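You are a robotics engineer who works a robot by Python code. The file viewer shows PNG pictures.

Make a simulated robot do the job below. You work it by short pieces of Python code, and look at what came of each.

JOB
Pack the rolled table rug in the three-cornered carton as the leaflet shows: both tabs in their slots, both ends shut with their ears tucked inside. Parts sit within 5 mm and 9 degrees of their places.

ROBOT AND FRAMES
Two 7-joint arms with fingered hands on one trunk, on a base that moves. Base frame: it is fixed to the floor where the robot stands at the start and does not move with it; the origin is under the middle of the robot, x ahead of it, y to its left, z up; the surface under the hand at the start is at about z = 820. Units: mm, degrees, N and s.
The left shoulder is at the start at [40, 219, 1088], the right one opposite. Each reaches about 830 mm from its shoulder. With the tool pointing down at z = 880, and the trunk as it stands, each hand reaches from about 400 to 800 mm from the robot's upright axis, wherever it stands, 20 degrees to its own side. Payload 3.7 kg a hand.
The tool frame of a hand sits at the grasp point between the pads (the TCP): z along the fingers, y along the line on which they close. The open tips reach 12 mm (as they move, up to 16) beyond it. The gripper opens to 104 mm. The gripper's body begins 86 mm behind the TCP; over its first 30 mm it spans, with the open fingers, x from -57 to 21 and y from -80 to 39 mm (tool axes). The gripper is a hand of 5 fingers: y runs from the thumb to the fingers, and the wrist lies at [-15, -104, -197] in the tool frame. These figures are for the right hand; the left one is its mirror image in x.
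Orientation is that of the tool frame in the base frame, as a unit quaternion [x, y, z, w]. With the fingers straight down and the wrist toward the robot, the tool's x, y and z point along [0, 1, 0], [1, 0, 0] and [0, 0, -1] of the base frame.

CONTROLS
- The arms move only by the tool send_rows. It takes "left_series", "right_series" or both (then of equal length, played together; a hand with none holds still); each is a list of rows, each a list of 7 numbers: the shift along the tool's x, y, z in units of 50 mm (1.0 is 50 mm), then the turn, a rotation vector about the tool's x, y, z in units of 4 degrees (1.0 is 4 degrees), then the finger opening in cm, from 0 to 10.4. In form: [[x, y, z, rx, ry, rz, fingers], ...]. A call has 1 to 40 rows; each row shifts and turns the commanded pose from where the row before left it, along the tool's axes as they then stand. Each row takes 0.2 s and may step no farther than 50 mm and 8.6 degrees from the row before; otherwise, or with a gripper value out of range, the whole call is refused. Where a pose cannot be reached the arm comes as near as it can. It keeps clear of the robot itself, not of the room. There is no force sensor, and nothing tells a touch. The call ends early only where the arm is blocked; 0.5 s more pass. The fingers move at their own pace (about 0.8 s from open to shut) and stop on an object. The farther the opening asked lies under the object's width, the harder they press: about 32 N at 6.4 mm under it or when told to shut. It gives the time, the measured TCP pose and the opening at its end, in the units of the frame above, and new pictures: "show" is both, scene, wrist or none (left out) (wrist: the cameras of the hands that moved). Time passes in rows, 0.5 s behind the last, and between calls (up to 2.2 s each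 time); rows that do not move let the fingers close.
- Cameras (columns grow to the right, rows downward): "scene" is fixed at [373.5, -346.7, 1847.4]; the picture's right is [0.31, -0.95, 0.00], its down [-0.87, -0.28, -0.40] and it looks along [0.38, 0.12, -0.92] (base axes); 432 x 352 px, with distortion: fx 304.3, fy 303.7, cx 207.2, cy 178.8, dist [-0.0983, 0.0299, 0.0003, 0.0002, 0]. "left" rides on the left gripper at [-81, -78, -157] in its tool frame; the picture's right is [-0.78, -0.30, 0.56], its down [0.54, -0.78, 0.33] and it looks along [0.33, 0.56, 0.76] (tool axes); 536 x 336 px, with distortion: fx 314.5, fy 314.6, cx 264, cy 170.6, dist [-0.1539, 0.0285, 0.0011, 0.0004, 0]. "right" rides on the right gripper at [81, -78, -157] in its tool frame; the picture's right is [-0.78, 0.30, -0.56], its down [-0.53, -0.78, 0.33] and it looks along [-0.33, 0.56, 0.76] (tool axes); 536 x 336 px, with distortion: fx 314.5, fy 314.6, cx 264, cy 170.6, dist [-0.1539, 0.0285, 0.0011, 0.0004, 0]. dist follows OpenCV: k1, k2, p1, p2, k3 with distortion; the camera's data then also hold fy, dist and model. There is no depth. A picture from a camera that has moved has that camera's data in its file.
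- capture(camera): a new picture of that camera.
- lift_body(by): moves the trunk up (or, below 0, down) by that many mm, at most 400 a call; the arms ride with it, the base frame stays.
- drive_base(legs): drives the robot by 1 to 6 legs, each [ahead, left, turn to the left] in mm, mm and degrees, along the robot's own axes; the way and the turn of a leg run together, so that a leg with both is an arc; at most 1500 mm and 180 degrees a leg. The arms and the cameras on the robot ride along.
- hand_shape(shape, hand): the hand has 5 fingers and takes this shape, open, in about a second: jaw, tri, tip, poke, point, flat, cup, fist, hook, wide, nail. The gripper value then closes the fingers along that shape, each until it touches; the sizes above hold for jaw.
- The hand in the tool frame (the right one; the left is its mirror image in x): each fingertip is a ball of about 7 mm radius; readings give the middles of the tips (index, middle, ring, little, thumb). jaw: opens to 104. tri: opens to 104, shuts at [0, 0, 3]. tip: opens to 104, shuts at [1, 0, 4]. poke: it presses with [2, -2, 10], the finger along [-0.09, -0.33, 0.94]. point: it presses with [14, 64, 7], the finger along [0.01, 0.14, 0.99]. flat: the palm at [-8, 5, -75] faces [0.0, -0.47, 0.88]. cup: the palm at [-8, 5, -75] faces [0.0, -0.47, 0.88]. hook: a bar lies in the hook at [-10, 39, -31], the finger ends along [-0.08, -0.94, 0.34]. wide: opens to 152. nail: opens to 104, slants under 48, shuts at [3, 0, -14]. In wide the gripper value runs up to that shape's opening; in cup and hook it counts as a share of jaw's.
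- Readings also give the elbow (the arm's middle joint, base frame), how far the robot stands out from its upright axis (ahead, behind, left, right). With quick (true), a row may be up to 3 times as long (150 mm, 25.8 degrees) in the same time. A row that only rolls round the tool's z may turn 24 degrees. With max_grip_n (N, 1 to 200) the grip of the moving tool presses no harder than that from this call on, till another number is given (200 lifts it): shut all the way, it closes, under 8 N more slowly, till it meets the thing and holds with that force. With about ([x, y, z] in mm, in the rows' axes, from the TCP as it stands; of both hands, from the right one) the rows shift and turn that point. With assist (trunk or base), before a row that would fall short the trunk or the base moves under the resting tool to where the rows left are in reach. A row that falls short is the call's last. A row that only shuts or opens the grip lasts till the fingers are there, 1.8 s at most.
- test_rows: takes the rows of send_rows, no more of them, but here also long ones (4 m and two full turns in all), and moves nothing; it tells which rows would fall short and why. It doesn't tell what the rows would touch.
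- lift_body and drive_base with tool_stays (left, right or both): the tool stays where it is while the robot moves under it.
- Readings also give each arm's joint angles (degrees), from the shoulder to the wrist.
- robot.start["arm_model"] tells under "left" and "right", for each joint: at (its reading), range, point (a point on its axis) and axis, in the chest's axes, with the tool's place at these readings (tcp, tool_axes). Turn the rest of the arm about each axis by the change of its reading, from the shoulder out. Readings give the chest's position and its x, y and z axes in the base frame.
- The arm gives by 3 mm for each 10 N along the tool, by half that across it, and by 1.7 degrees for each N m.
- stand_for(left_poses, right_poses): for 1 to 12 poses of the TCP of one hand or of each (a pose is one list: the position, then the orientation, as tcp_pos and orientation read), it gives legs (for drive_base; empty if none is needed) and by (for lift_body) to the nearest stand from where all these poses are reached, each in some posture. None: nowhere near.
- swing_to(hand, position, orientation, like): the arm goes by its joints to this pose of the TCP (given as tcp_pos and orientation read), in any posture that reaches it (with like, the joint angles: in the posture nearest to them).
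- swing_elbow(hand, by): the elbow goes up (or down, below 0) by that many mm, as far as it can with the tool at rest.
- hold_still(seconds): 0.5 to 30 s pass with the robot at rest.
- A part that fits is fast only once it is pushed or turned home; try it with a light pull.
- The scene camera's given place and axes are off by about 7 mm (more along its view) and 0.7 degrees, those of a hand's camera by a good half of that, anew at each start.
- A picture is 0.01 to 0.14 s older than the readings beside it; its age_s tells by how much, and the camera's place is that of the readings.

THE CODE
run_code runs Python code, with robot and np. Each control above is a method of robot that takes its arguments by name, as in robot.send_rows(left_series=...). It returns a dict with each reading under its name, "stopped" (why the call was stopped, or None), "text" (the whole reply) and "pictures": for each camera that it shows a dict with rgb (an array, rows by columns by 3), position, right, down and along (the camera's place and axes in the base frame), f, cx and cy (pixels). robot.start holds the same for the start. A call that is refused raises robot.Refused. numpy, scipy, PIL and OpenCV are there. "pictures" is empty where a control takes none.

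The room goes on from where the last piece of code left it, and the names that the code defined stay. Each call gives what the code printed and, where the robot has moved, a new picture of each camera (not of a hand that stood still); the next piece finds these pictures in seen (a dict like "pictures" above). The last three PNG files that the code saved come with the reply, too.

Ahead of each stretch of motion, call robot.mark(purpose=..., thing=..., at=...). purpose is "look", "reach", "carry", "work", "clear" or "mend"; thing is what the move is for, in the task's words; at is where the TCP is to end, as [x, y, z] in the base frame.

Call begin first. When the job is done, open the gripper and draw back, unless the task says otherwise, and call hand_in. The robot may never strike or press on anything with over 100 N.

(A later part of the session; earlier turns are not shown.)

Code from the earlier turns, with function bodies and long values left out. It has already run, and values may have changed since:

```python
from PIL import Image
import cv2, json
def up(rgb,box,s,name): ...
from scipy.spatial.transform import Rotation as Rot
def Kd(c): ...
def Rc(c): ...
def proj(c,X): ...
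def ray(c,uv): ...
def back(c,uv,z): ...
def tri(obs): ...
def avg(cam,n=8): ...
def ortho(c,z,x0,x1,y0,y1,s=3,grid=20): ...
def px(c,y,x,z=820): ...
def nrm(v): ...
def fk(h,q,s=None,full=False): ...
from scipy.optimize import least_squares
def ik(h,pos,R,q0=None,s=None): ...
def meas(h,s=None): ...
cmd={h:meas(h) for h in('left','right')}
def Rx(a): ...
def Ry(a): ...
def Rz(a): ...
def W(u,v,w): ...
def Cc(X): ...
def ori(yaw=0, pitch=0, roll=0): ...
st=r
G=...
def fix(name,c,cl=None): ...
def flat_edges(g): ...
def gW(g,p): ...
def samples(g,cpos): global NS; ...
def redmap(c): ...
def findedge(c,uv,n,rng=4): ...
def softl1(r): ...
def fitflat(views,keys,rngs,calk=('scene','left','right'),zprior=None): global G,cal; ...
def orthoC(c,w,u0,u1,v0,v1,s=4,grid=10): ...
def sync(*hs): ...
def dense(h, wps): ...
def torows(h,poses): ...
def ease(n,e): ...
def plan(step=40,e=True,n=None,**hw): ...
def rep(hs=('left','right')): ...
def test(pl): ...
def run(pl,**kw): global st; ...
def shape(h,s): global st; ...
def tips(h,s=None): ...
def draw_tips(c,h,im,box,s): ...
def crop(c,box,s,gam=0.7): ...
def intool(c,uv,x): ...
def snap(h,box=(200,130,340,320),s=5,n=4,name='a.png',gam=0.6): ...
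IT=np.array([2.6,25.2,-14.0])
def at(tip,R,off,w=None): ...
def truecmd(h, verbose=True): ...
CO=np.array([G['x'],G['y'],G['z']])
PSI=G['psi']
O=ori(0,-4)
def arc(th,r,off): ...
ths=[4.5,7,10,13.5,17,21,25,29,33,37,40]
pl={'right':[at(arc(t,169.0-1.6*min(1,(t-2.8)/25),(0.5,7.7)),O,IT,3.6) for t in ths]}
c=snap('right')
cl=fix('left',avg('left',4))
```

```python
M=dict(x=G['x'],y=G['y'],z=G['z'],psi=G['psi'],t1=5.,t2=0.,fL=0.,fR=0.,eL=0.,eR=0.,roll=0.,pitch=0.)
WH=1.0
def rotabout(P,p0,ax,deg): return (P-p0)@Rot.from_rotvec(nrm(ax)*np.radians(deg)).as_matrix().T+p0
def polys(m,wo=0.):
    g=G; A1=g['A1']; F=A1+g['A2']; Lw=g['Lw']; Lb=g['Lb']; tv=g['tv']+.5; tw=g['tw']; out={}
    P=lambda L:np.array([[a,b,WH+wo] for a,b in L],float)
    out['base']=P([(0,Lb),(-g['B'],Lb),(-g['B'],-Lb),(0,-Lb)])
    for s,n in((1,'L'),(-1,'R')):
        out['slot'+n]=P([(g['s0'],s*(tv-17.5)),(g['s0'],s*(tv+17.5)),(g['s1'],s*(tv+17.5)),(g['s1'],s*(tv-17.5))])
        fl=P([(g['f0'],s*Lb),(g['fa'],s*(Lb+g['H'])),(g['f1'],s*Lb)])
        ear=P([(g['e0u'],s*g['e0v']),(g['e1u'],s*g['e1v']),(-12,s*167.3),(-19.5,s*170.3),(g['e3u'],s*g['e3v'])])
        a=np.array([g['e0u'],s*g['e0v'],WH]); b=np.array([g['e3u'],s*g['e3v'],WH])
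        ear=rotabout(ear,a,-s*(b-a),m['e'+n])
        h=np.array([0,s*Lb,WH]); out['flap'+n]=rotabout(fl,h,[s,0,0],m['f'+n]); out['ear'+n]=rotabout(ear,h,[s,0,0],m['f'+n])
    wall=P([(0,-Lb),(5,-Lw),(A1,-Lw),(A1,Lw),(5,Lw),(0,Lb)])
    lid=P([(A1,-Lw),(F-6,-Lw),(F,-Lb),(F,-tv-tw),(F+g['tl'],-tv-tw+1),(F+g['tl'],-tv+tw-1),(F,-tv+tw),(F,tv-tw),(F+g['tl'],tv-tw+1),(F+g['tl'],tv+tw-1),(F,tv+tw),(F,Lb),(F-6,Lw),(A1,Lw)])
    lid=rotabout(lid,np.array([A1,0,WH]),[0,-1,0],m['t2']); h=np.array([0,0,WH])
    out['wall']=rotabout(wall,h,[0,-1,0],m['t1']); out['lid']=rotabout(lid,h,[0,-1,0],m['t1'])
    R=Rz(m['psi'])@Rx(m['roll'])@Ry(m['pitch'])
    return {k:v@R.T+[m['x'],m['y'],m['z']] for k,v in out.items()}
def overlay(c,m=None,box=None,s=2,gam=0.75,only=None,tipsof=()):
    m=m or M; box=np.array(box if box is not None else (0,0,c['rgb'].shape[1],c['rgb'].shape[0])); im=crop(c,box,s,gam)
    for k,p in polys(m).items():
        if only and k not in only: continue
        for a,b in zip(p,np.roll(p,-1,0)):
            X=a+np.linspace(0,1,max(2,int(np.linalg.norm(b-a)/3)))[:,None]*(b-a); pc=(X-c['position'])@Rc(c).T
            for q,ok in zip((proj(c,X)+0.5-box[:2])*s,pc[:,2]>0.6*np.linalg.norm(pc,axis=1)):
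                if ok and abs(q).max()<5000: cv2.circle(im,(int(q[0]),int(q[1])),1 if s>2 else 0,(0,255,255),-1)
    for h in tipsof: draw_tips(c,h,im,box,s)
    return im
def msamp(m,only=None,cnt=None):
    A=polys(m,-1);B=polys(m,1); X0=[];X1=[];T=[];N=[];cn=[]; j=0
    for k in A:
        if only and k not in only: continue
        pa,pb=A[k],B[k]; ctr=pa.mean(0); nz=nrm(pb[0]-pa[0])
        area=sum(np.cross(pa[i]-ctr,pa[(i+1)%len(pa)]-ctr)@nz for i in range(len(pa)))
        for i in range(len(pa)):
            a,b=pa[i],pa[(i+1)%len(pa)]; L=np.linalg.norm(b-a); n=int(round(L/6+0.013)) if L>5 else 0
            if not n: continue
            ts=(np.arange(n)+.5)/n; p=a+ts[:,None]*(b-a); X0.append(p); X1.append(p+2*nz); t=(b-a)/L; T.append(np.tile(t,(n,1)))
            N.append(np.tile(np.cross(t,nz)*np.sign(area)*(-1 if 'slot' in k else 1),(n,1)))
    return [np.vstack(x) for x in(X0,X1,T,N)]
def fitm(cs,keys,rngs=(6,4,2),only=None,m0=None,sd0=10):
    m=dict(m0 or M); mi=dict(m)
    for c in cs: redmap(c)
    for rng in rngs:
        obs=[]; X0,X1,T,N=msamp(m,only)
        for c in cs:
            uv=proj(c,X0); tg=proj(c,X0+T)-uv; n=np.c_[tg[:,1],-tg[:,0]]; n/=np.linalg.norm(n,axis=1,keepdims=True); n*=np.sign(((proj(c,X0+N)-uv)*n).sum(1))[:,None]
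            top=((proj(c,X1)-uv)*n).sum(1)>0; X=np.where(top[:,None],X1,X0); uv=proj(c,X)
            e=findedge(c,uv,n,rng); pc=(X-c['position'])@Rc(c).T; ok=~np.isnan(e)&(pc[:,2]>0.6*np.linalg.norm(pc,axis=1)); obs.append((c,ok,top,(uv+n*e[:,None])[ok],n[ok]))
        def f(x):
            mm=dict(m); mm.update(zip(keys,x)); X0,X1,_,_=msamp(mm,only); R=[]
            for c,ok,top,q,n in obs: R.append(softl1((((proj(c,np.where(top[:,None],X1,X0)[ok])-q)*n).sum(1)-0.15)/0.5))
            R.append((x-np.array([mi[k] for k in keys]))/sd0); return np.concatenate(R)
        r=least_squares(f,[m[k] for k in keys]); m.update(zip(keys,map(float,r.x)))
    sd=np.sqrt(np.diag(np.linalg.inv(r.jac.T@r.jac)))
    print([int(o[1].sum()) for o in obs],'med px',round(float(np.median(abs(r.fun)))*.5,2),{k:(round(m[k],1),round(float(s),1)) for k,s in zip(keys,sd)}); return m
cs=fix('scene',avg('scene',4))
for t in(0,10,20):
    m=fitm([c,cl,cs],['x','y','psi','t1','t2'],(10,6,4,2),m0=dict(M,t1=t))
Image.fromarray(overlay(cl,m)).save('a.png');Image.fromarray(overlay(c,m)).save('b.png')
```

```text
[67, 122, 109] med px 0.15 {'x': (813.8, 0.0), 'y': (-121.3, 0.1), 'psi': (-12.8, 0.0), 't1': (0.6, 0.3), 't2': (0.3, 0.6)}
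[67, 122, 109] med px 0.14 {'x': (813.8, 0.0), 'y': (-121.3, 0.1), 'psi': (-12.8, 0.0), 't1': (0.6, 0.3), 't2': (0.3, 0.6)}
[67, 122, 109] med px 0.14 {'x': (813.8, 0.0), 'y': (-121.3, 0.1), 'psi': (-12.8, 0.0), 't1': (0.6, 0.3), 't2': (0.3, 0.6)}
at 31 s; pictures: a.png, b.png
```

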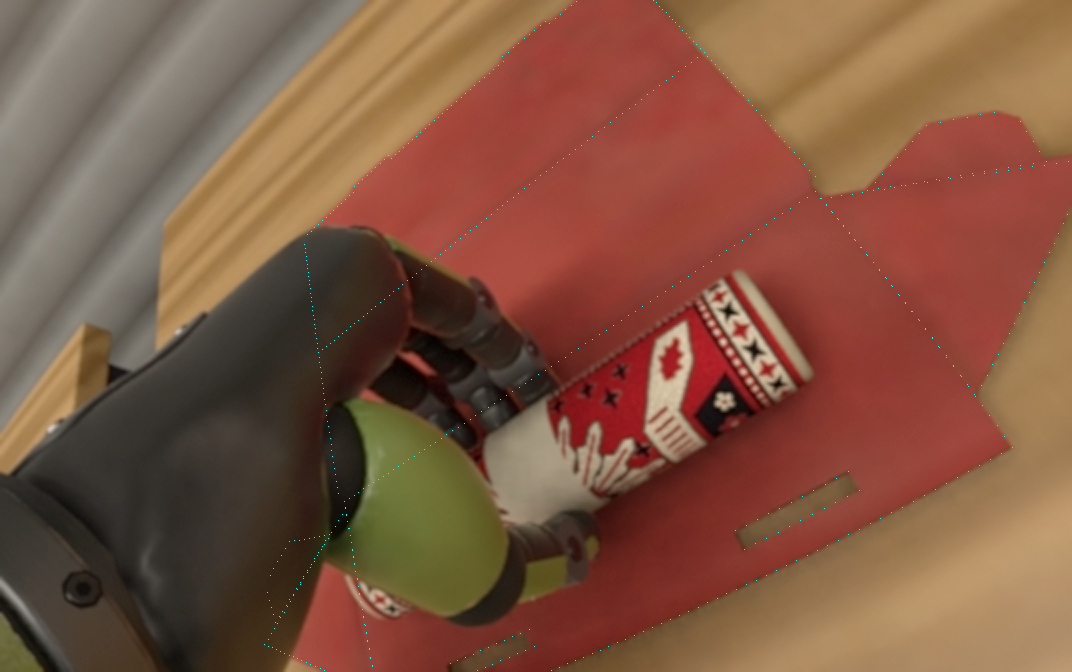

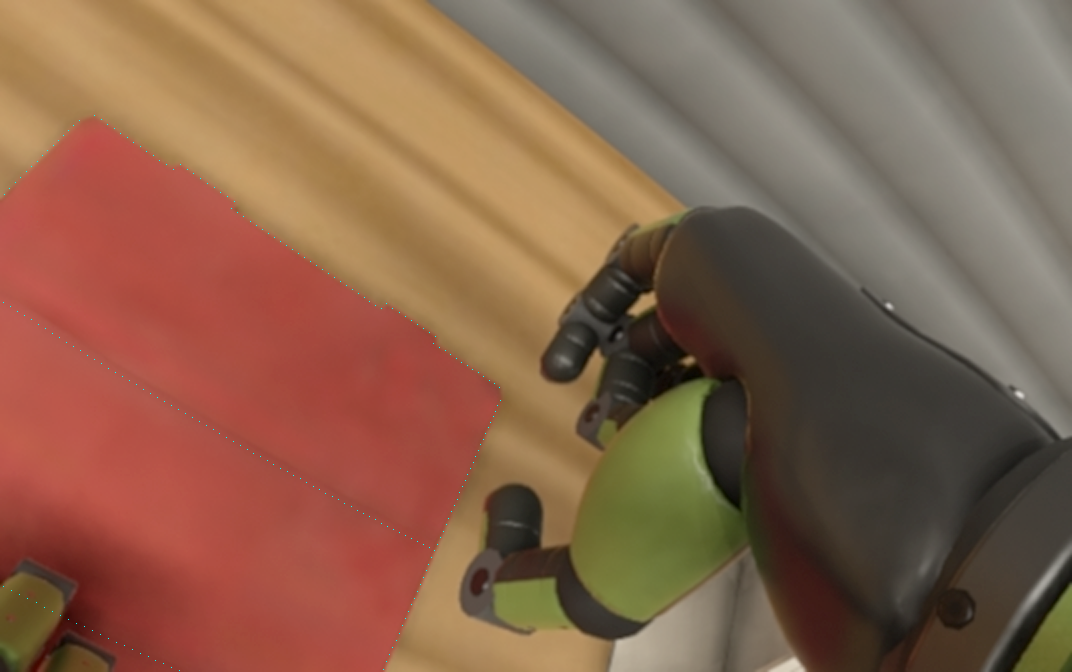

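```python
M=dict(m,t1=0.,t2=0.)
robot.mark(purpose='mend',thing='far edge of the carton slipped off',at=W(155,-45,-5).tolist())
st=robot.drive_base(legs=[[42,0,10]],tool_stays='both'); print(st['text'])
for h in('left','right'): cmd[h]=(truecmd(h),cmd[h][1])
rep()
cl=fix('left',avg('left',4)); c=fix('right',avg('right',4)); cs=fix('scene',avg('scene',4))
M=fitm([c,cl],['x','y','psi'],(6,4,2))
Image.fromarray(overlay(cl)).save('a.png')
```

```text
t: 32.8
left_tcp_pos: [774.7, -112.0, 841.1]
left_orientation: [0.782, 0.623, 0.002, 0.003]
left_width: 30.3
left_shape: jaw
left_fingertips: [[-5.9, 20.8, 4.1], [10.8, 22.1, 2.8], [26.6, 21.6, -0.4], [43.3, 18.0, -11.6], [0.6, -24.9, 2.7]]
left_joint angles: [76.0, 7.0, -83.9, 97.5, 40.5, -86.6, 75.7]
left_elbow: [648.4, 220.2, 1013.7]
right_tcp_pos: [896.2, -225.6, 924.5]
right_orientation: [0.779, 0.626, -0.021, -0.029]
right_width: 35.0
right_shape: nail
right_fingertips: [[1.7, 26.0, -14.2], [-9.4, -4.4, -46.6], [-24.9, -7.7, -55.7], [-37.3, -7.8, -62.0], [1.7, -24.9, -15.0]]
right_joint angles: [83.3, 38.3, -72.2, 88.4, -124.2, 86.2, -121.8]
right_elbow: [598.4, -422.3, 1065.0]
trunk travel left (down, up): [-326.0, 146.0]
robot x, y, heading: [300.1, -16.8, -0.2]
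stands out: [665.0, 386.0, 289.0, 477.0]
chest position: [304.0, -18.9, 1087.7]
chest axes: [[1.0, -0.006, -0.0018], [0.006, 1.0, 0.0011], [0.0018, -0.0011, 1.0]]
left true cmd [-41.6  -0.1  23.7] mine [-42.2  -0.   20. ] meas [-41.3  -1.1  23.3]
right true cmd [102.  -85.4 106.4] mine [101.1 -86.6 106.1] meas [101.3 -86.8 106.7]
left C [-41.3  -1.1  23.3] err [ 0.3 -1.  -0.4] rot [-0.  -0.4  0.2] w 30.3 q [ 76.   7. -84.  98.  40. -87.  76.]
right C [101.3 -86.8 106.7] err [-0.8 -1.5  0.3] rot [ 0.2  0.1 -0.4] w 35.0 q [  83.   38.  -72.   88. -124.   86. -122.]
[67, 110] med px 0.42 {'x': (815.5, 0.1), 'y': (-122.0, 0.1), 'psi': (-12.8, 0.0)}
at 33 s; pictures: scene, a.png
```

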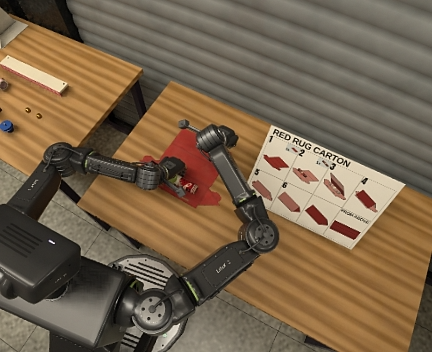

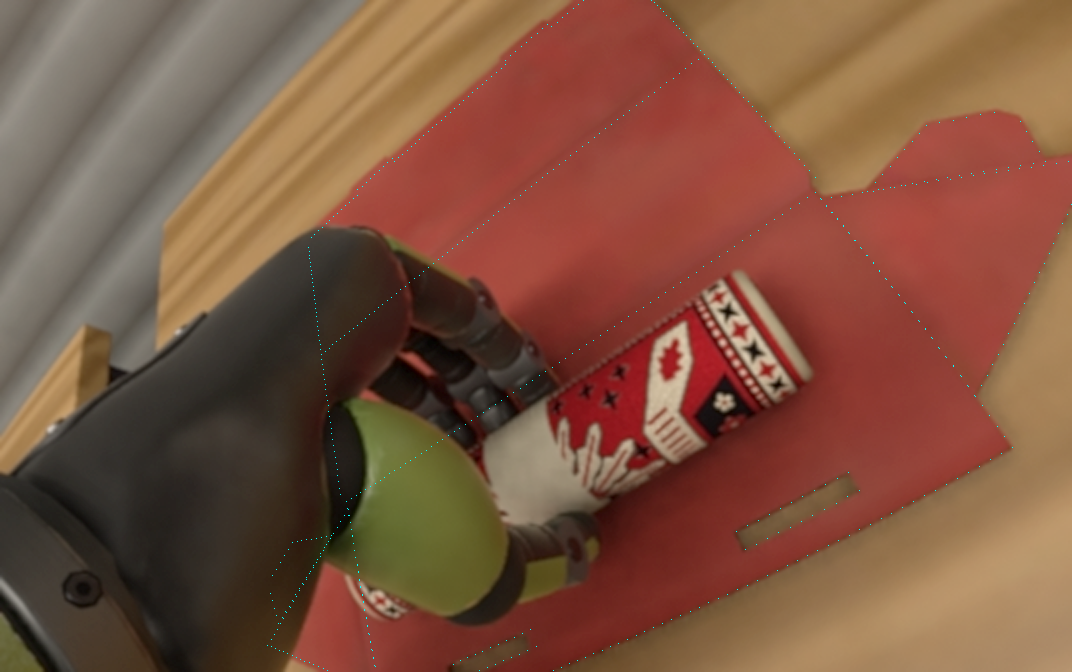

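```python
def setframe(m=None):
    global CO,PSI
    m=m or M; CO=np.array([m['x'],m['y'],m['z']]); PSI=m['psi']
setframe(); rep()
IT=np.array([1.6,25.2,-14.0]); O=ori(0,-4)
pL=Cc(cmd['left'][0])
pl={'left':[(W(pL[0],pL[1],w),cmd['left'][1],2.0) for w in (22,20,18,16.5)]}
run(pl,max_grip_n=25)
pl=plan(step=28,right=[at((168,-45,55),O,IT,3.6),at((178,-27,14),O,IT,3.6)])
pl['right']+=[at((178,-27,w),O,IT,3.6) for w in (9,5,2.5)]
test(pl); run(pl); print(st['right_fingertips'],Cc(tips('right'))[[0,4]].round(1)); rep(['left'])
c=snap('right'); cl=fix('left',avg('left',4))
Image.fromarray(orthoC(c,3,130,200,-130,90,5)).save('b.png')
Image.fromarray(overlay(cl)).save('c.png')
```

```text
left C [-42.    0.7  23.3] err [ 0.4 -1.  -0.4] rot [-0.  -0.4  0.2] w 30.3 q [ 76.   7. -84.  98.  40. -87.  76.]
right C [101.7 -83.1 106.7] err [-0.8 -1.5  0.3] rot [ 0.2  0.1 -0.4] w 35.0 q [  83.   38.  -72.   88. -124.   86. -122.]
t 33.8 stopped None
left C [-42.1   0.3  22.8] err [ 0.3 -1.4  6.3] rot [-0.  -0.4  0.1] w 28.2 q [ 76.   7. -84.  97.  40. -86.  76.]
every row is in reach
right fingertips at the last pose, as now bent (base frame): [[983.0, -188.0, 820.0], [955.0, -193.0, 855.0], [949.0, -208.0, 864.0], [946.0, -219.0, 870.0], [935.0, -177.0, 825.0]]
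t 36.3 stopped None
right C [152.  -27.6  -4.1] err [0.1 1.  5.6] rot [ 0.1 -0.4 -0.2] w 36.4 q [  76.   24.  -78.   66. -132.   71. -122.]
[[1.5, 23.7, -15.1], [-9.4, -4.4, -46.6], [-24.9, -7.7, -55.7], [-37.3, -7.8, -62.0], [1.8, -25.4, -16.1]] [[176.6 -26.2   9.5]
 [127.6 -25.7  13.6]]
left C [-42.3   0.3  22.8] err [ 0.  -1.4  6.3] rot [-0.  -0.4  0.1] w 28.0 q [ 76.   7. -84.  97.  40. -86.  76.]
at 36 s; pictures: scene, right, a.png, b.png, c.png
```

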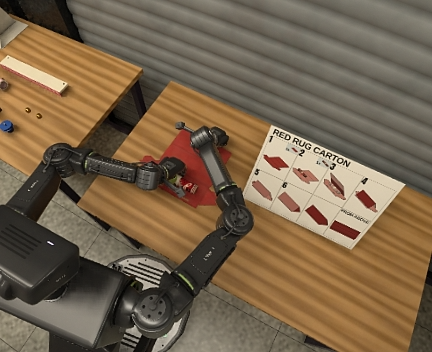

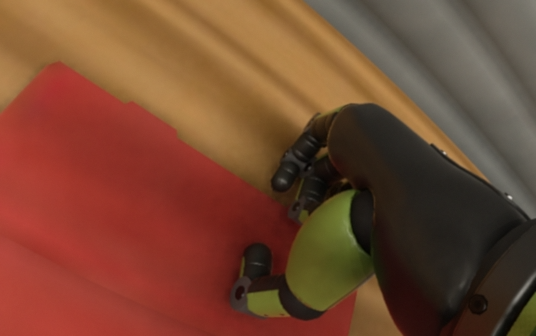

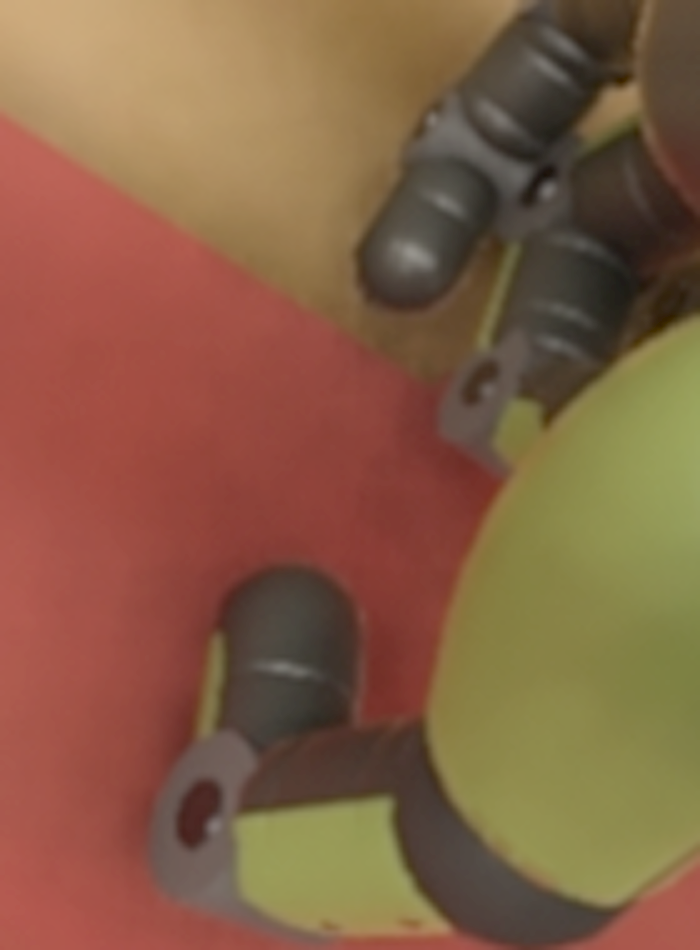

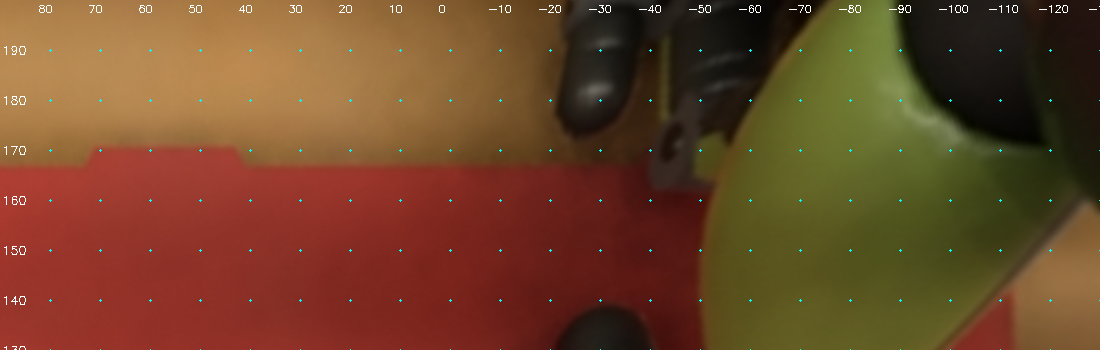

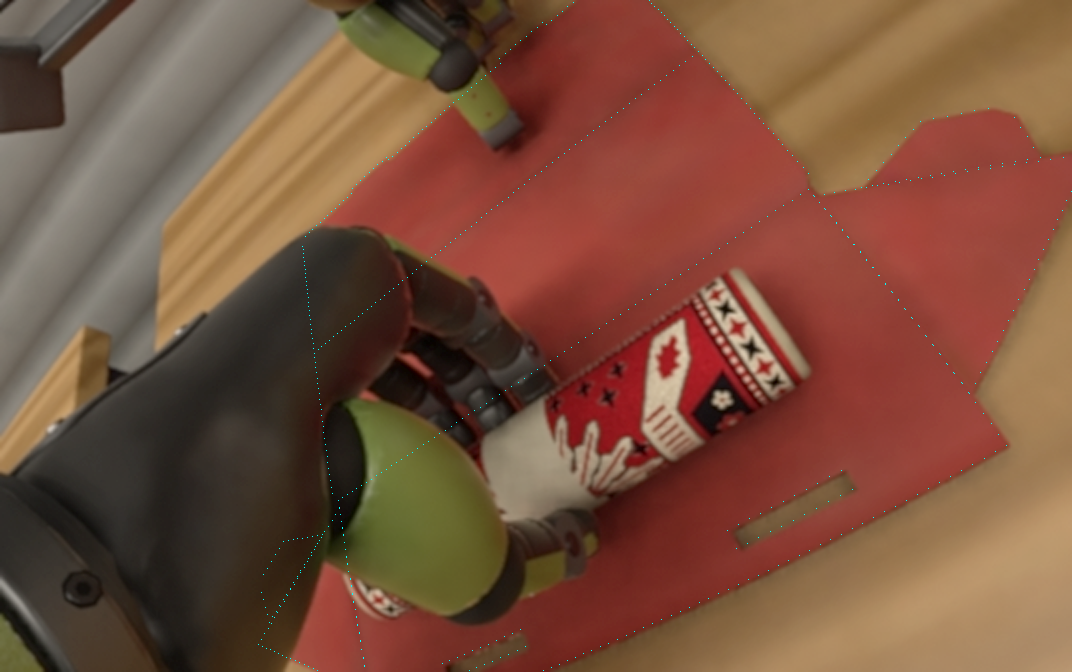

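```python
robot.mark(purpose='work',thing='long wall of the carton',at=W(95,-27,110).tolist())
pl={'right':[at((u,-27,w),O,IT,3.6) for u,w in[(175,2.5),(171.5,2.5),(168,2.5),(166,2.5)]]}
run(pl); print(st['right_fingertips'],Cc(tips('right'))[[0,4]].round(1))
c=snap('right'); cl=fix('left',avg('left',4))
Image.fromarray(orthoC(c,3,130,200,-130,90,5)).save('b.png')
Image.fromarray(overlay(cl)).save('c.png')
```

```text
t 37.6 stopped None
right C [142.2 -30.1  -2.8] err [ 2.3 -1.5  6.9] rot [ 0.1 -0.7 -0.3] w 38.4 q [  76.   26.  -78.   71. -133.   72. -120.]
[[1.2, 28.2, -14.5], [-9.1, -3.7, -48.0], [-24.9, -7.7, -55.7], [-37.3, -7.8, -62.0], [0.9, -25.5, -15.1]] [[171.2 -29.1  10.1]
 [117.6 -29.1  13.7]]
at 38 s; pictures: scene, right, a.png, b.png, c.png
```

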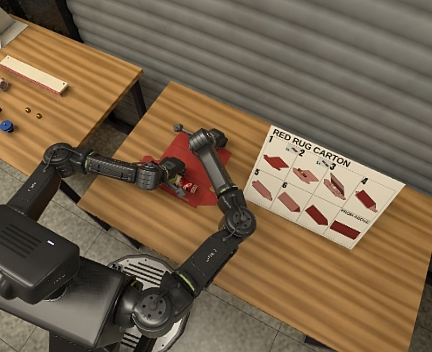

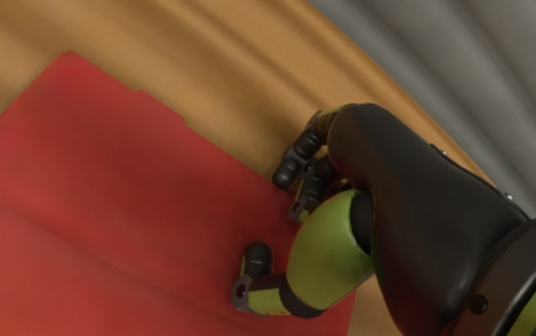

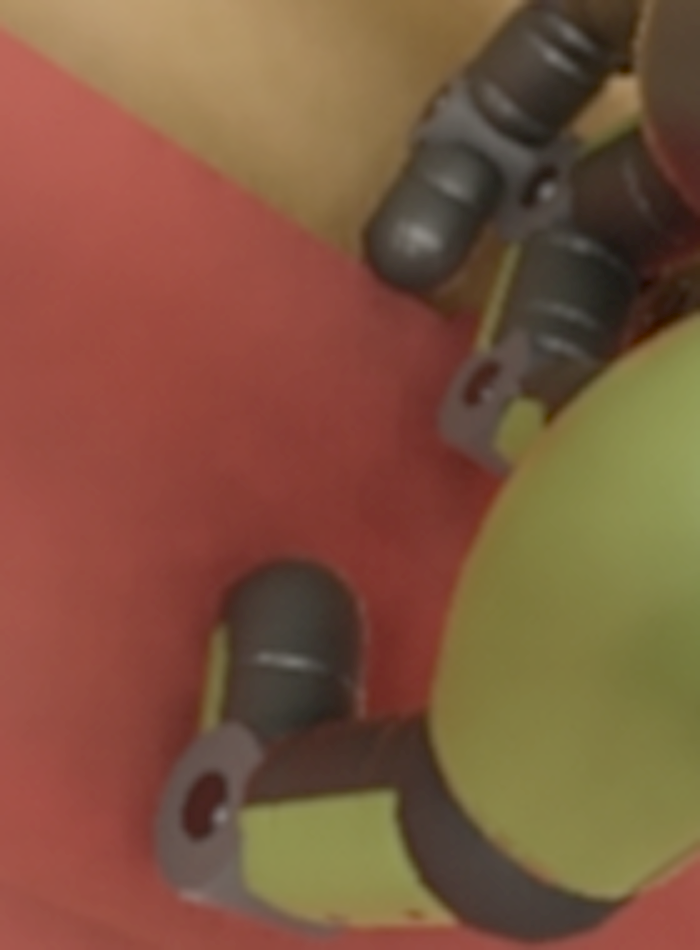

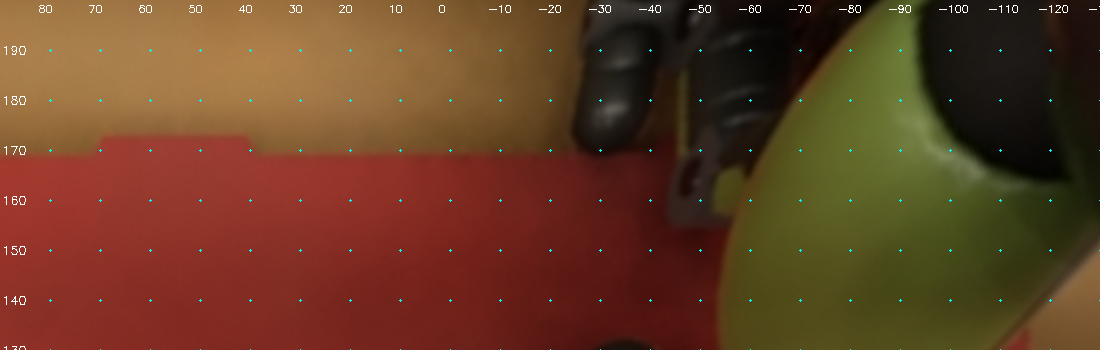

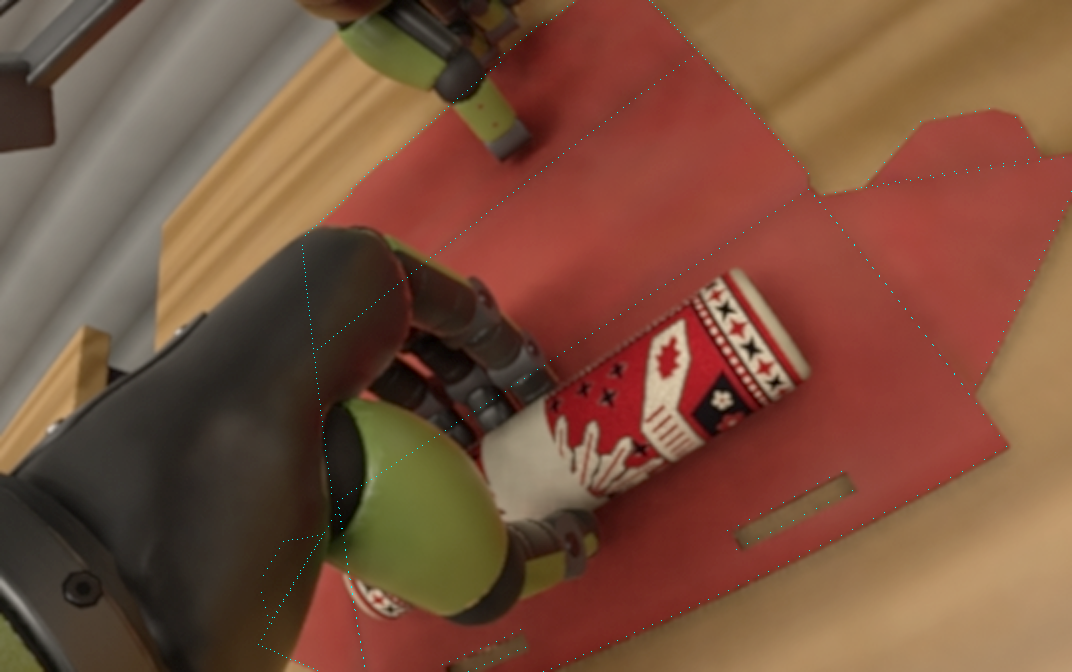

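```python
NT=IT+[0,-2,7.5]
print(Cc(cmd['right'][0]+cmd['right'][1]@NT))
def arc2(th,r,v=-27): a=np.radians(th); return (r*np.cos(a),v,2+r*np.sin(a))
pl={'right':[at(arc2(t,164),ori(0,p),NT,3.6) for t,p in[(-1,-4.5),(0.5,-6),(2,-10),(4,-15),(6,-19),(8,-22)]]}
test(pl)
run(pl); print(st['right_fingertips'],Cc(tips('right'))[[0,4]].round(1))
c=snap('right'); cl=fix('left',avg('left',4))
m=fitm([c,cl],['x','y','psi','t1','t2'],(10,6,4,2),m0=dict(M,t1=8))
Image.fromarray(overlay(cl,m)).save('c.png')
```

```text
[163.48169835 -27.          -4.84221743]
every row is in reach
right fingertips at the last pose, as now bent (base frame): [[975.0, -187.0, 848.0], [956.0, -193.0, 891.0], [953.0, -209.0, 900.0], [951.0, -221.0, 906.0], [927.0, -176.0, 869.0]]
t 39.3 stopped None
right C [140.9 -30.3  29.2] err [ 2.4 -1.7  1.7] rot [ 0.1  0.1 -0.4] w 36.7 q [  82.   16.  -74.   44. -115.   83. -140.]
[[1.0, 26.3, -13.1], [-9.0, -3.4, -47.2], [-25.4, -6.9, -54.9], [-36.4, -8.2, -61.2], [1.9, -26.9, -14.4]] [[170.2 -29.6  31.4]
 [121.4 -28.3  52.7]]
[19, 111] med px 0.18 {'x': (814.8, 0.0), 'y': (-121.1, 0.1), 'psi': (-12.9, 0.0), 't1': (4.4, 0.3), 't2': (8.2, 0.7)}
at 39 s; pictures: scene, right, a.png, c.png
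```

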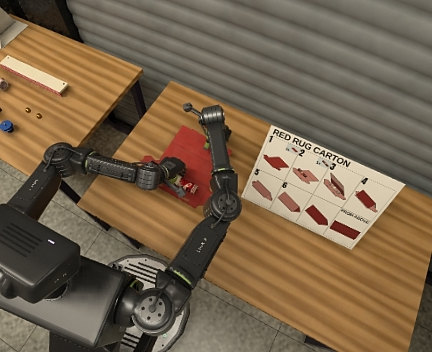

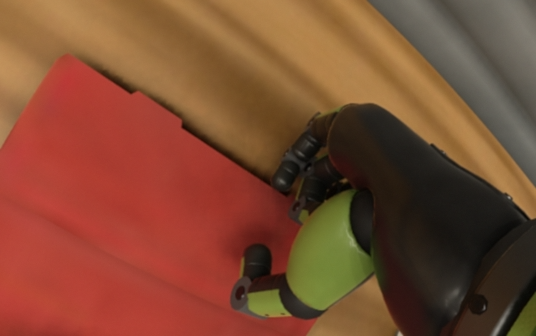

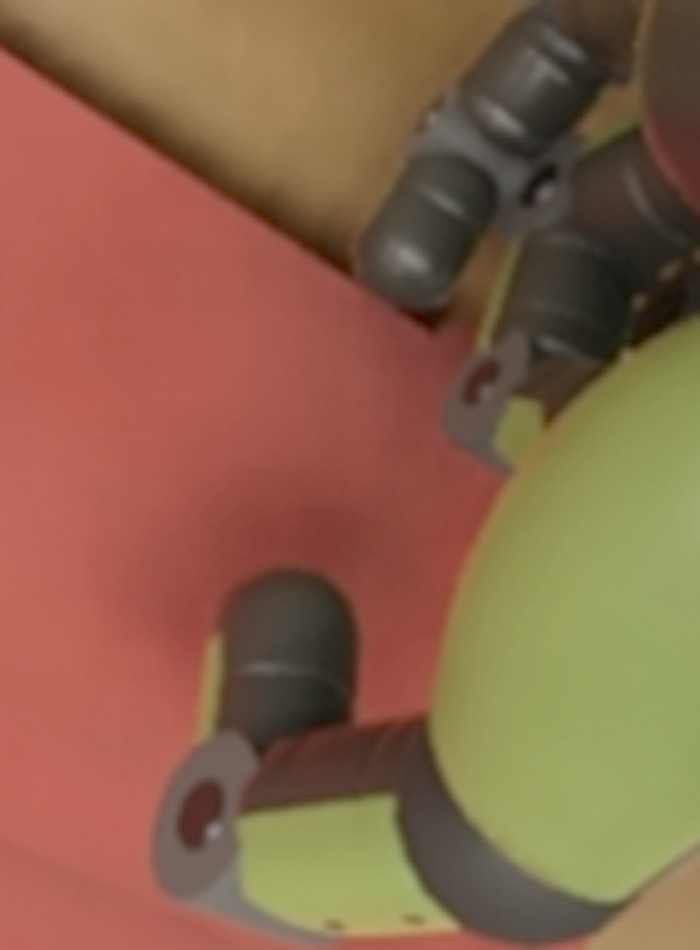

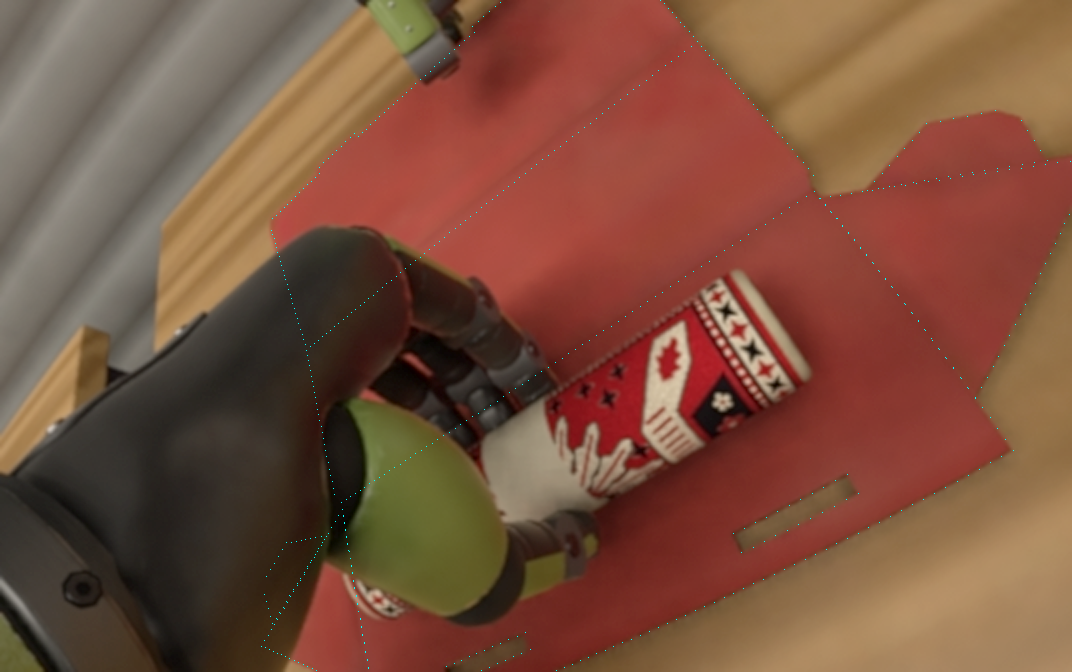

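```python
M=m
def arc3(ph,r,v=-27): a=np.radians(ph); return (83.0+r*np.cos(a),v,2+r*np.sin(a))
pl={'right':[at(arc3(t,81.3),ori(0,p),NT,3.6) for t,p in[(21,-22),(28,-22),(36,-22),(44,-22),(52,-22),(60,-22),(67,-22),(72,-22),(75,-22)]]}
test(pl)
run(pl); print(st['right_fingertips'],Cc(tips('right'))[[0,4]].round(1))
c=snap('right'); cl=fix('left',avg('left',4)); cs=fix('scene',avg('scene',4))
m=fitm([c,cl,cs],['x','y','psi','t1','t2'],(10,6,4,2),m0=dict(M,t1=0,t2=72))
Image.fromarray(overlay(cl,m)).save('b.png');Image.fromarray(overlay(c,m)).save('c.png')
```

```text
every row is in reach
right fingertips at the last pose, as now bent (base frame): [[916.0, -174.0, 904.0], [899.0, -180.0, 946.0], [896.0, -195.0, 955.0], [894.0, -206.0, 961.0], [870.0, -162.0, 925.0]]
t 42.2 stopped None
right C [ 80.7 -26.6  83.7] err [0.7 2.  0.5] rot [ 0.1  0.3 -0.2] w 36.0 q [  84.   25.  -73.   68. -112.   93. -127.]
[[2.1, 24.7, -13.9], [-9.0, -3.4, -47.2], [-25.4, -6.9, -54.9], [-36.4, -8.2, -61.2], [1.9, -26.9, -14.4]] [[108.9 -24.6  87.2]
 [ 61.3 -24.7 107.2]]
[54, 113, 134] med px 0.28 {'x': (809.3, 0.1), 'y': (-120.1, 0.1), 'psi': (-13.1, 0.0), 't1': (-4.9, 0.2), 't2': (19.5, 0.5)}
at 42 s; pictures: scene, right, a.png, b.png, c.png
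```

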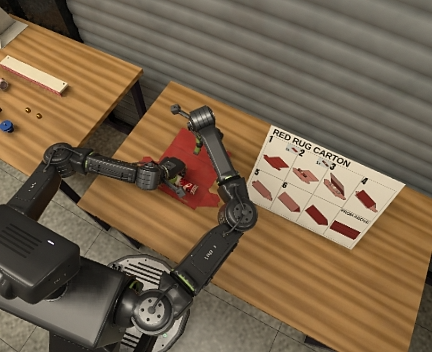

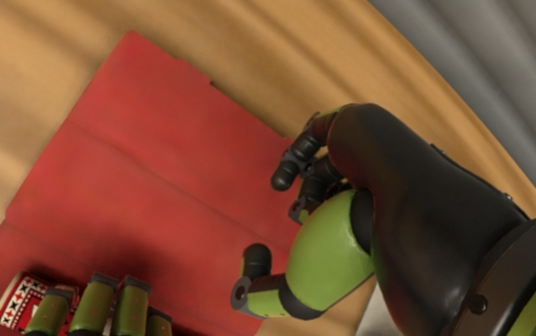

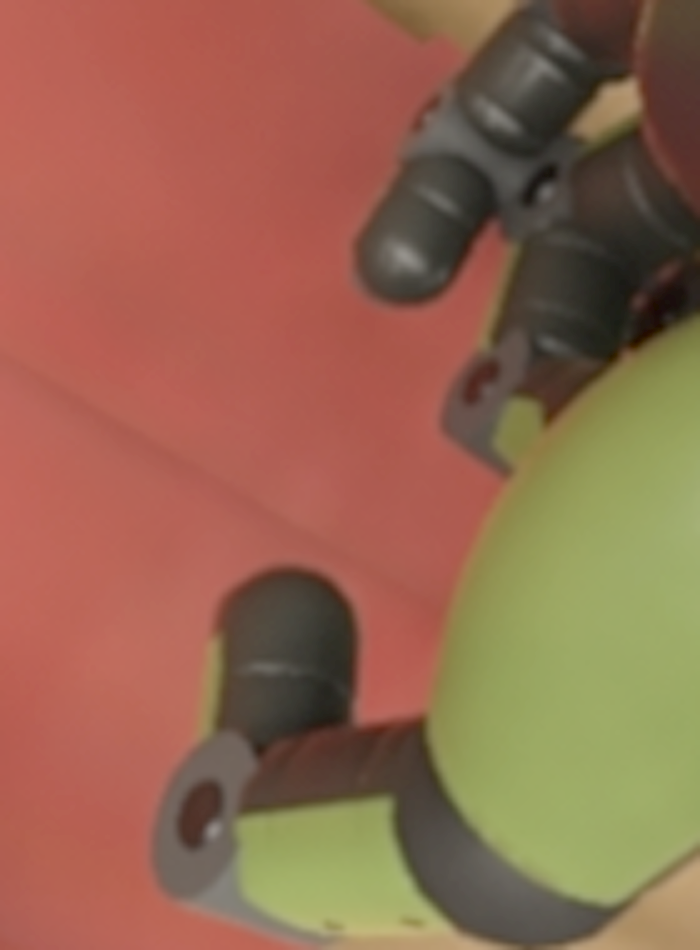

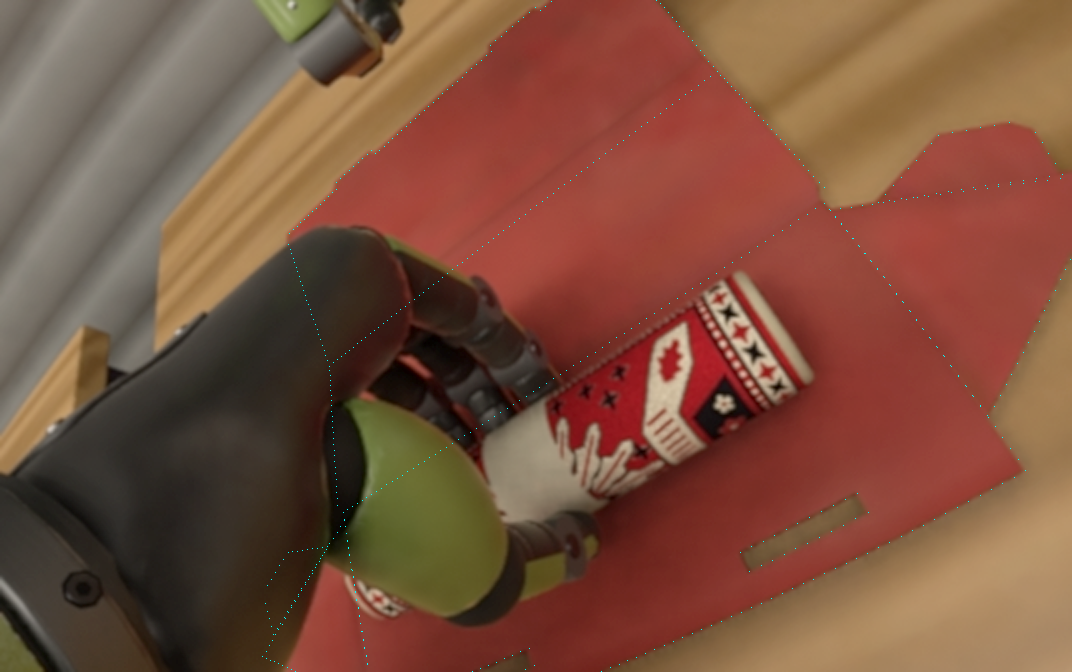

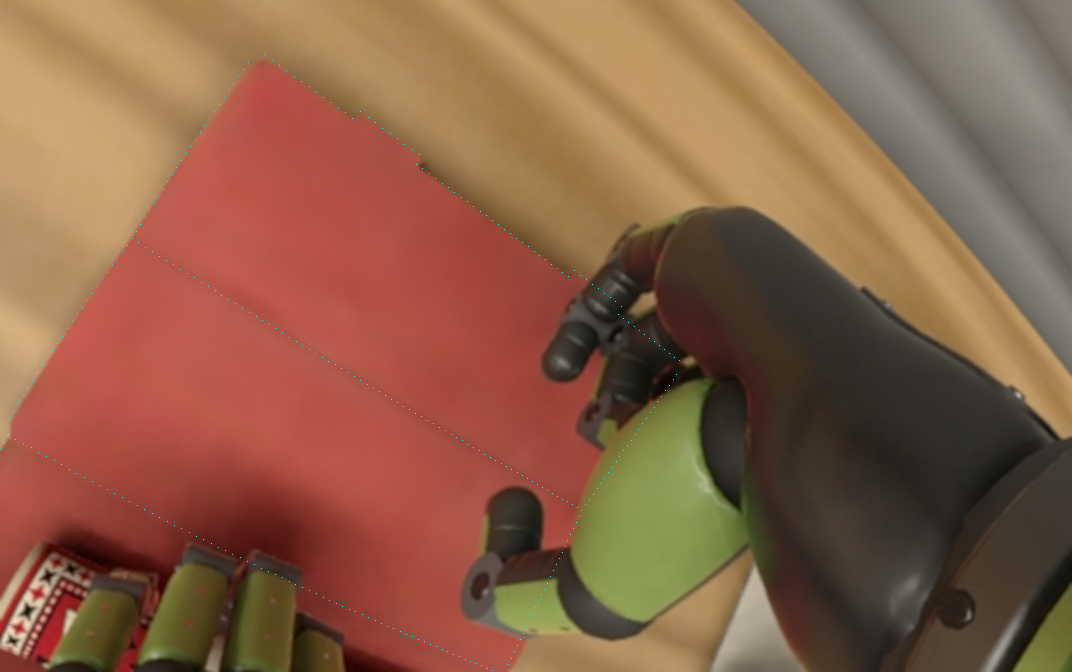

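```python
m=fitm([c,cl,cs],['x','y','psi','t2'],(4,2),m0=dict(m,t1=0,t2=10))
m1=fitm([cl],['x','y','psi','t2','z'],(4,2),m0=m)
m2=fitm([c],['x','y','psi','t2','z'],(4,2),m0=m)
M=m; setframe(); print(Cc(polys(M)['lid'][6]).round(1)); rep()
Image.fromarray(overlay(cl,m)).save('b.png');Image.fromarray(overlay(c,m)).save('c.png')
```

```text
[42, 113, 136] med px 0.25 {'x': (809.2, 0.1), 'y': (-119.9, 0.1), 'psi': (-13.0, 0.0), 't2': (8.9, 0.1)}
[114] med px 0.11 {'x': (809.3, 0.1), 'y': (-119.6, 0.1), 'psi': (-12.9, 0.0), 't2': (9.2, 0.2), 'z': (817.5, 0.2)}
[55] med px 0.12 {'x': (807.8, 0.4), 'y': (-121.5, 0.2), 'psi': (-12.7, 0.1), 't2': (7.4, 0.9), 'z': (818.2, 0.4)}
[168.2 -40.   14.3]
left C [-35.4  -1.7  21.8] err [ 0.3 -2.7  5.3] rot [-0.1 -0.3  0.2] w 27.7 q [ 76.   7. -84.  97.  40. -87.  76.]
right C [ 87.4 -27.   83.7] err [0.6 2.  0.5] rot [ 0.1  0.3 -0.2] w 36.0 q [  84.   25.  -73.   68. -112.   93. -127.]
at 42 s; pictures: b.png, c.png
```

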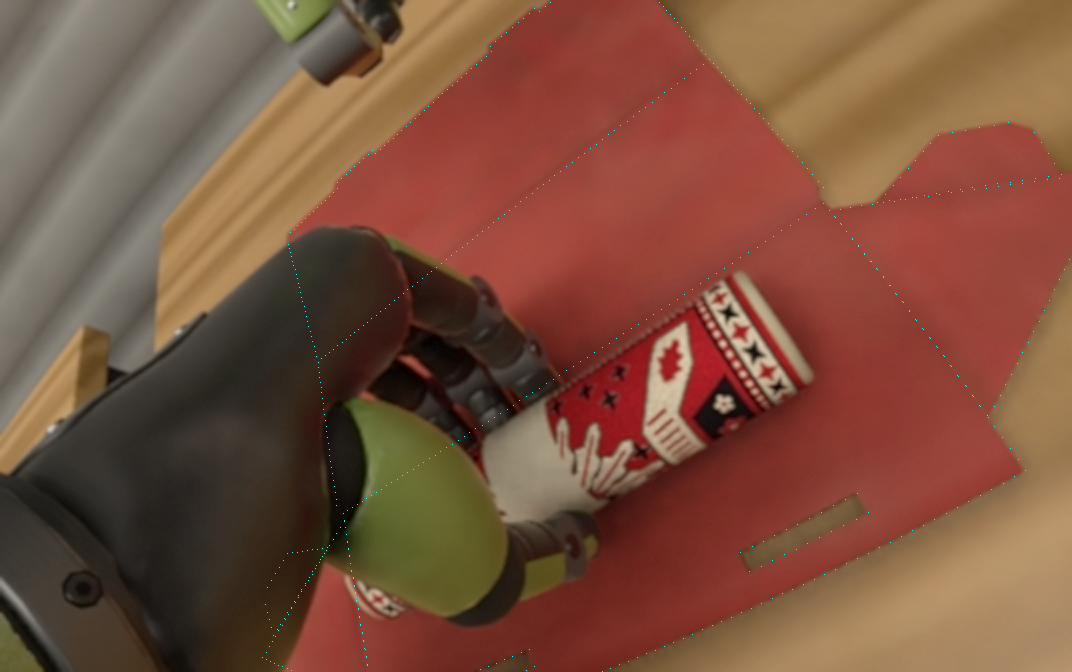

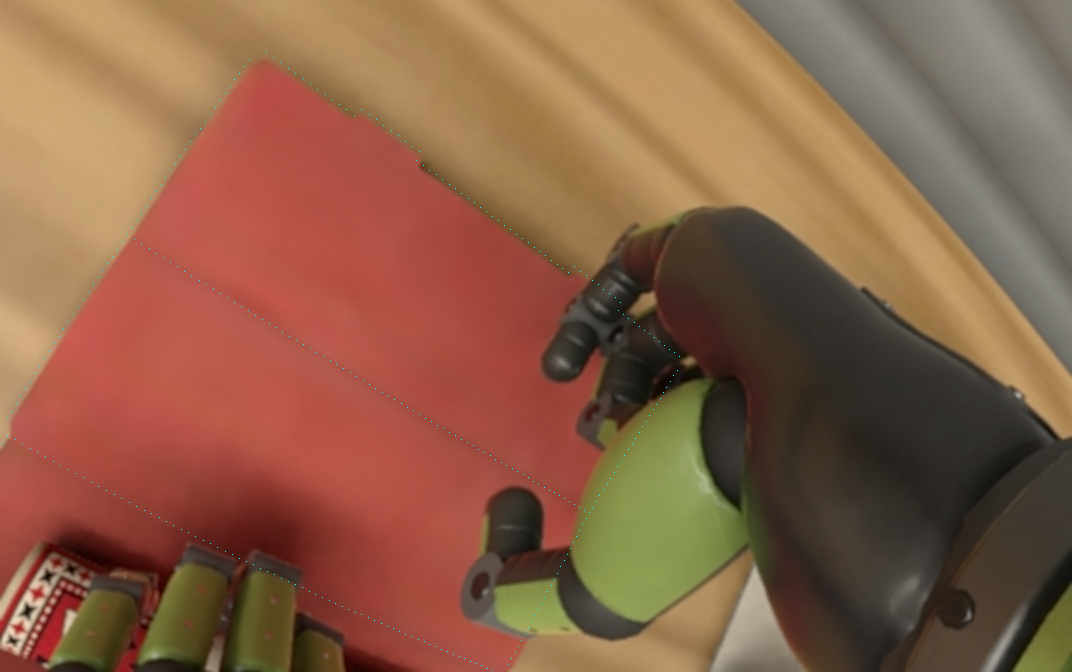

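```python
p,R=meas('right')
print('middle DIP',intool(c,[296,207],-1).round(1),'index DIP',intool(c,[286,154],10).round(1),'mid PIP?',intool(c,[309,178],-1).round(1))
mL=fitm([cl],['x','y','psi','t2'],(2,),m0=M); setframe(mL)
print('left TCP in carton frame',Cc(meas('left')[0]).round(1),'cmd',Cc(cmd['left'][0]).round(1))
Image.fromarray(orthoC(cl,19,-90,10,-120,100,5)).save('a.png'); setframe()
```

```text
middle DIP [ -1.    1.2 -33.8] index DIP [ 10.   34.2 -25.2] mid PIP? [ -1.   18.4 -38.5]
[114] med px 0.1 {'x': (809.3, 0.1), 'y': (-119.6, 0.1), 'psi': (-13.0, 0.0), 't2': (9.0, 0.1)}
left TCP in carton frame [-35.4  -2.   21.8] cmd [-35.7   0.6  16.5]
at 42 s; pictures: a.png
```

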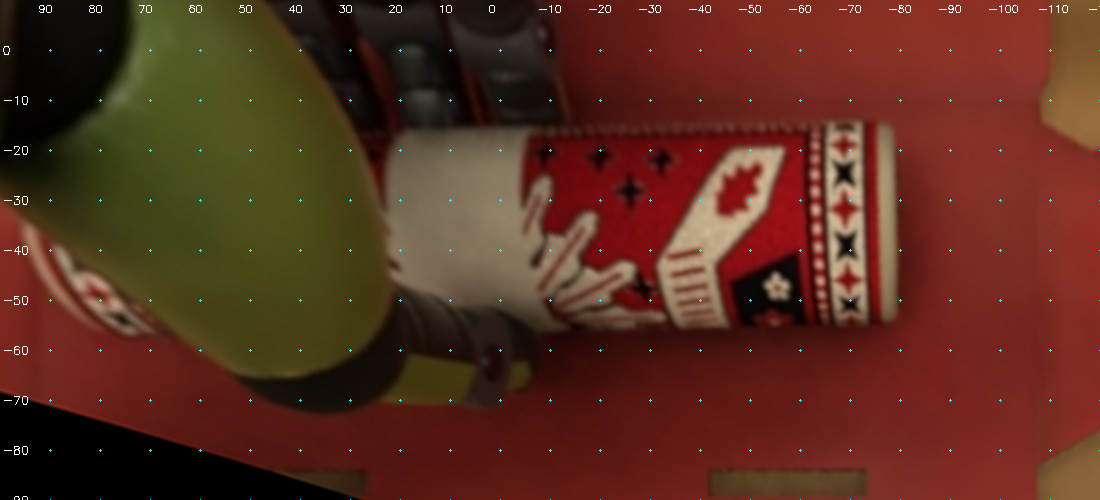

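```python
robot.mark(purpose='mend',thing='rug off centre, far edge slipped',at=W(135,-28,2).tolist())
RL=cmd['left'][1]; RL2=Rz(-1.1)@RL
O=ori(0,-13)
pl=plan(step=22,right=[at((165,-27,60),ori(0,-17),IT,3.6),at((184,-27,32),O,IT,3.6),at((182,-27,11.5),O,IT,3.6)])
n=len(pl['right'])
lw=[(W(-35.7,0.6,22),RL,2.0),(W(-36,0.4,25.5),RL,2.0),(W(-41.7,-1.5,25.5),RL2,2.0),(W(-41.7,-1.5,22.5),RL2,2.0),(W(-41.7,-1.5,19),RL2,2.0)]
pl['right']+=[at((u,-27,11.5),O,IT,3.6) for u in(176,168,161)]
pl['left']=lw+[lw[-1]]*(len(pl['right'])-len(lw))
test(pl); run(pl,max_grip_n=20); print(Cc(tips('right'))[[0,4]].round(1))
def look(keys,m0=None,rngs=(10,6,4,2),hs=('left','right'),only=None,scene=False):
    global cl,c,cs
    cl=fix('left',avg('left',4)); c=fix('right',avg('right',4)); cs=fix('scene',avg('scene',4))
    m=fitm([{'left':cl,'right':c}[h] for h in hs]+([cs] if scene else []),keys,rngs,m0=m0,only=only)
    Image.fromarray(overlay(cl,m)).save('a.png');Image.fromarray(overlay(c,m)).save('b.png'); return m
m=look(['x','y','psi','t1','t2'],dict(M,t2=15))
```

```text
every row is in reach
left fingertips at the last pose, as now bent (base frame): [[786.0, -124.0, 833.0], [791.0, -106.0, 834.0], [796.0, -90.0, 837.0], [796.0, -75.0, 849.0], [744.0, -106.0, 834.0]]
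right fingertips at the last pose, as now bent (base frame): [[960.0, -182.0, 829.0], [937.0, -188.0, 868.0], [933.0, -204.0, 877.0], [931.0, -215.0, 883.0], [912.0, -171.0, 842.0]]
t 44.9 stopped None
right C [135.3 -27.1   4.9] err [2.  1.5 1.4] rot [-0.  -0.1 -0.1] w 37.3 q [  78.   24.  -76.   65. -124.   78. -127.]
left C [-40.4  -2.   24. ] err [ 1.3 -0.5  5. ] rot [0.  0.  0.4] w 28.1 q [ 76.   7. -84.  99.  40. -87.  75.]
[[165.1 -26.1  11.6]
 [112.3 -25.1  24.9]]
[108, 33] med px 0.24 {'x': (807.8, 0.0), 'y': (-121.2, 0.1), 'psi': (-13.1, 0.0), 't1': (-1.8, 0.3), 't2': (13.1, 0.6)}
at 45 s; pictures: scene, right, left, a.png, b.png
```

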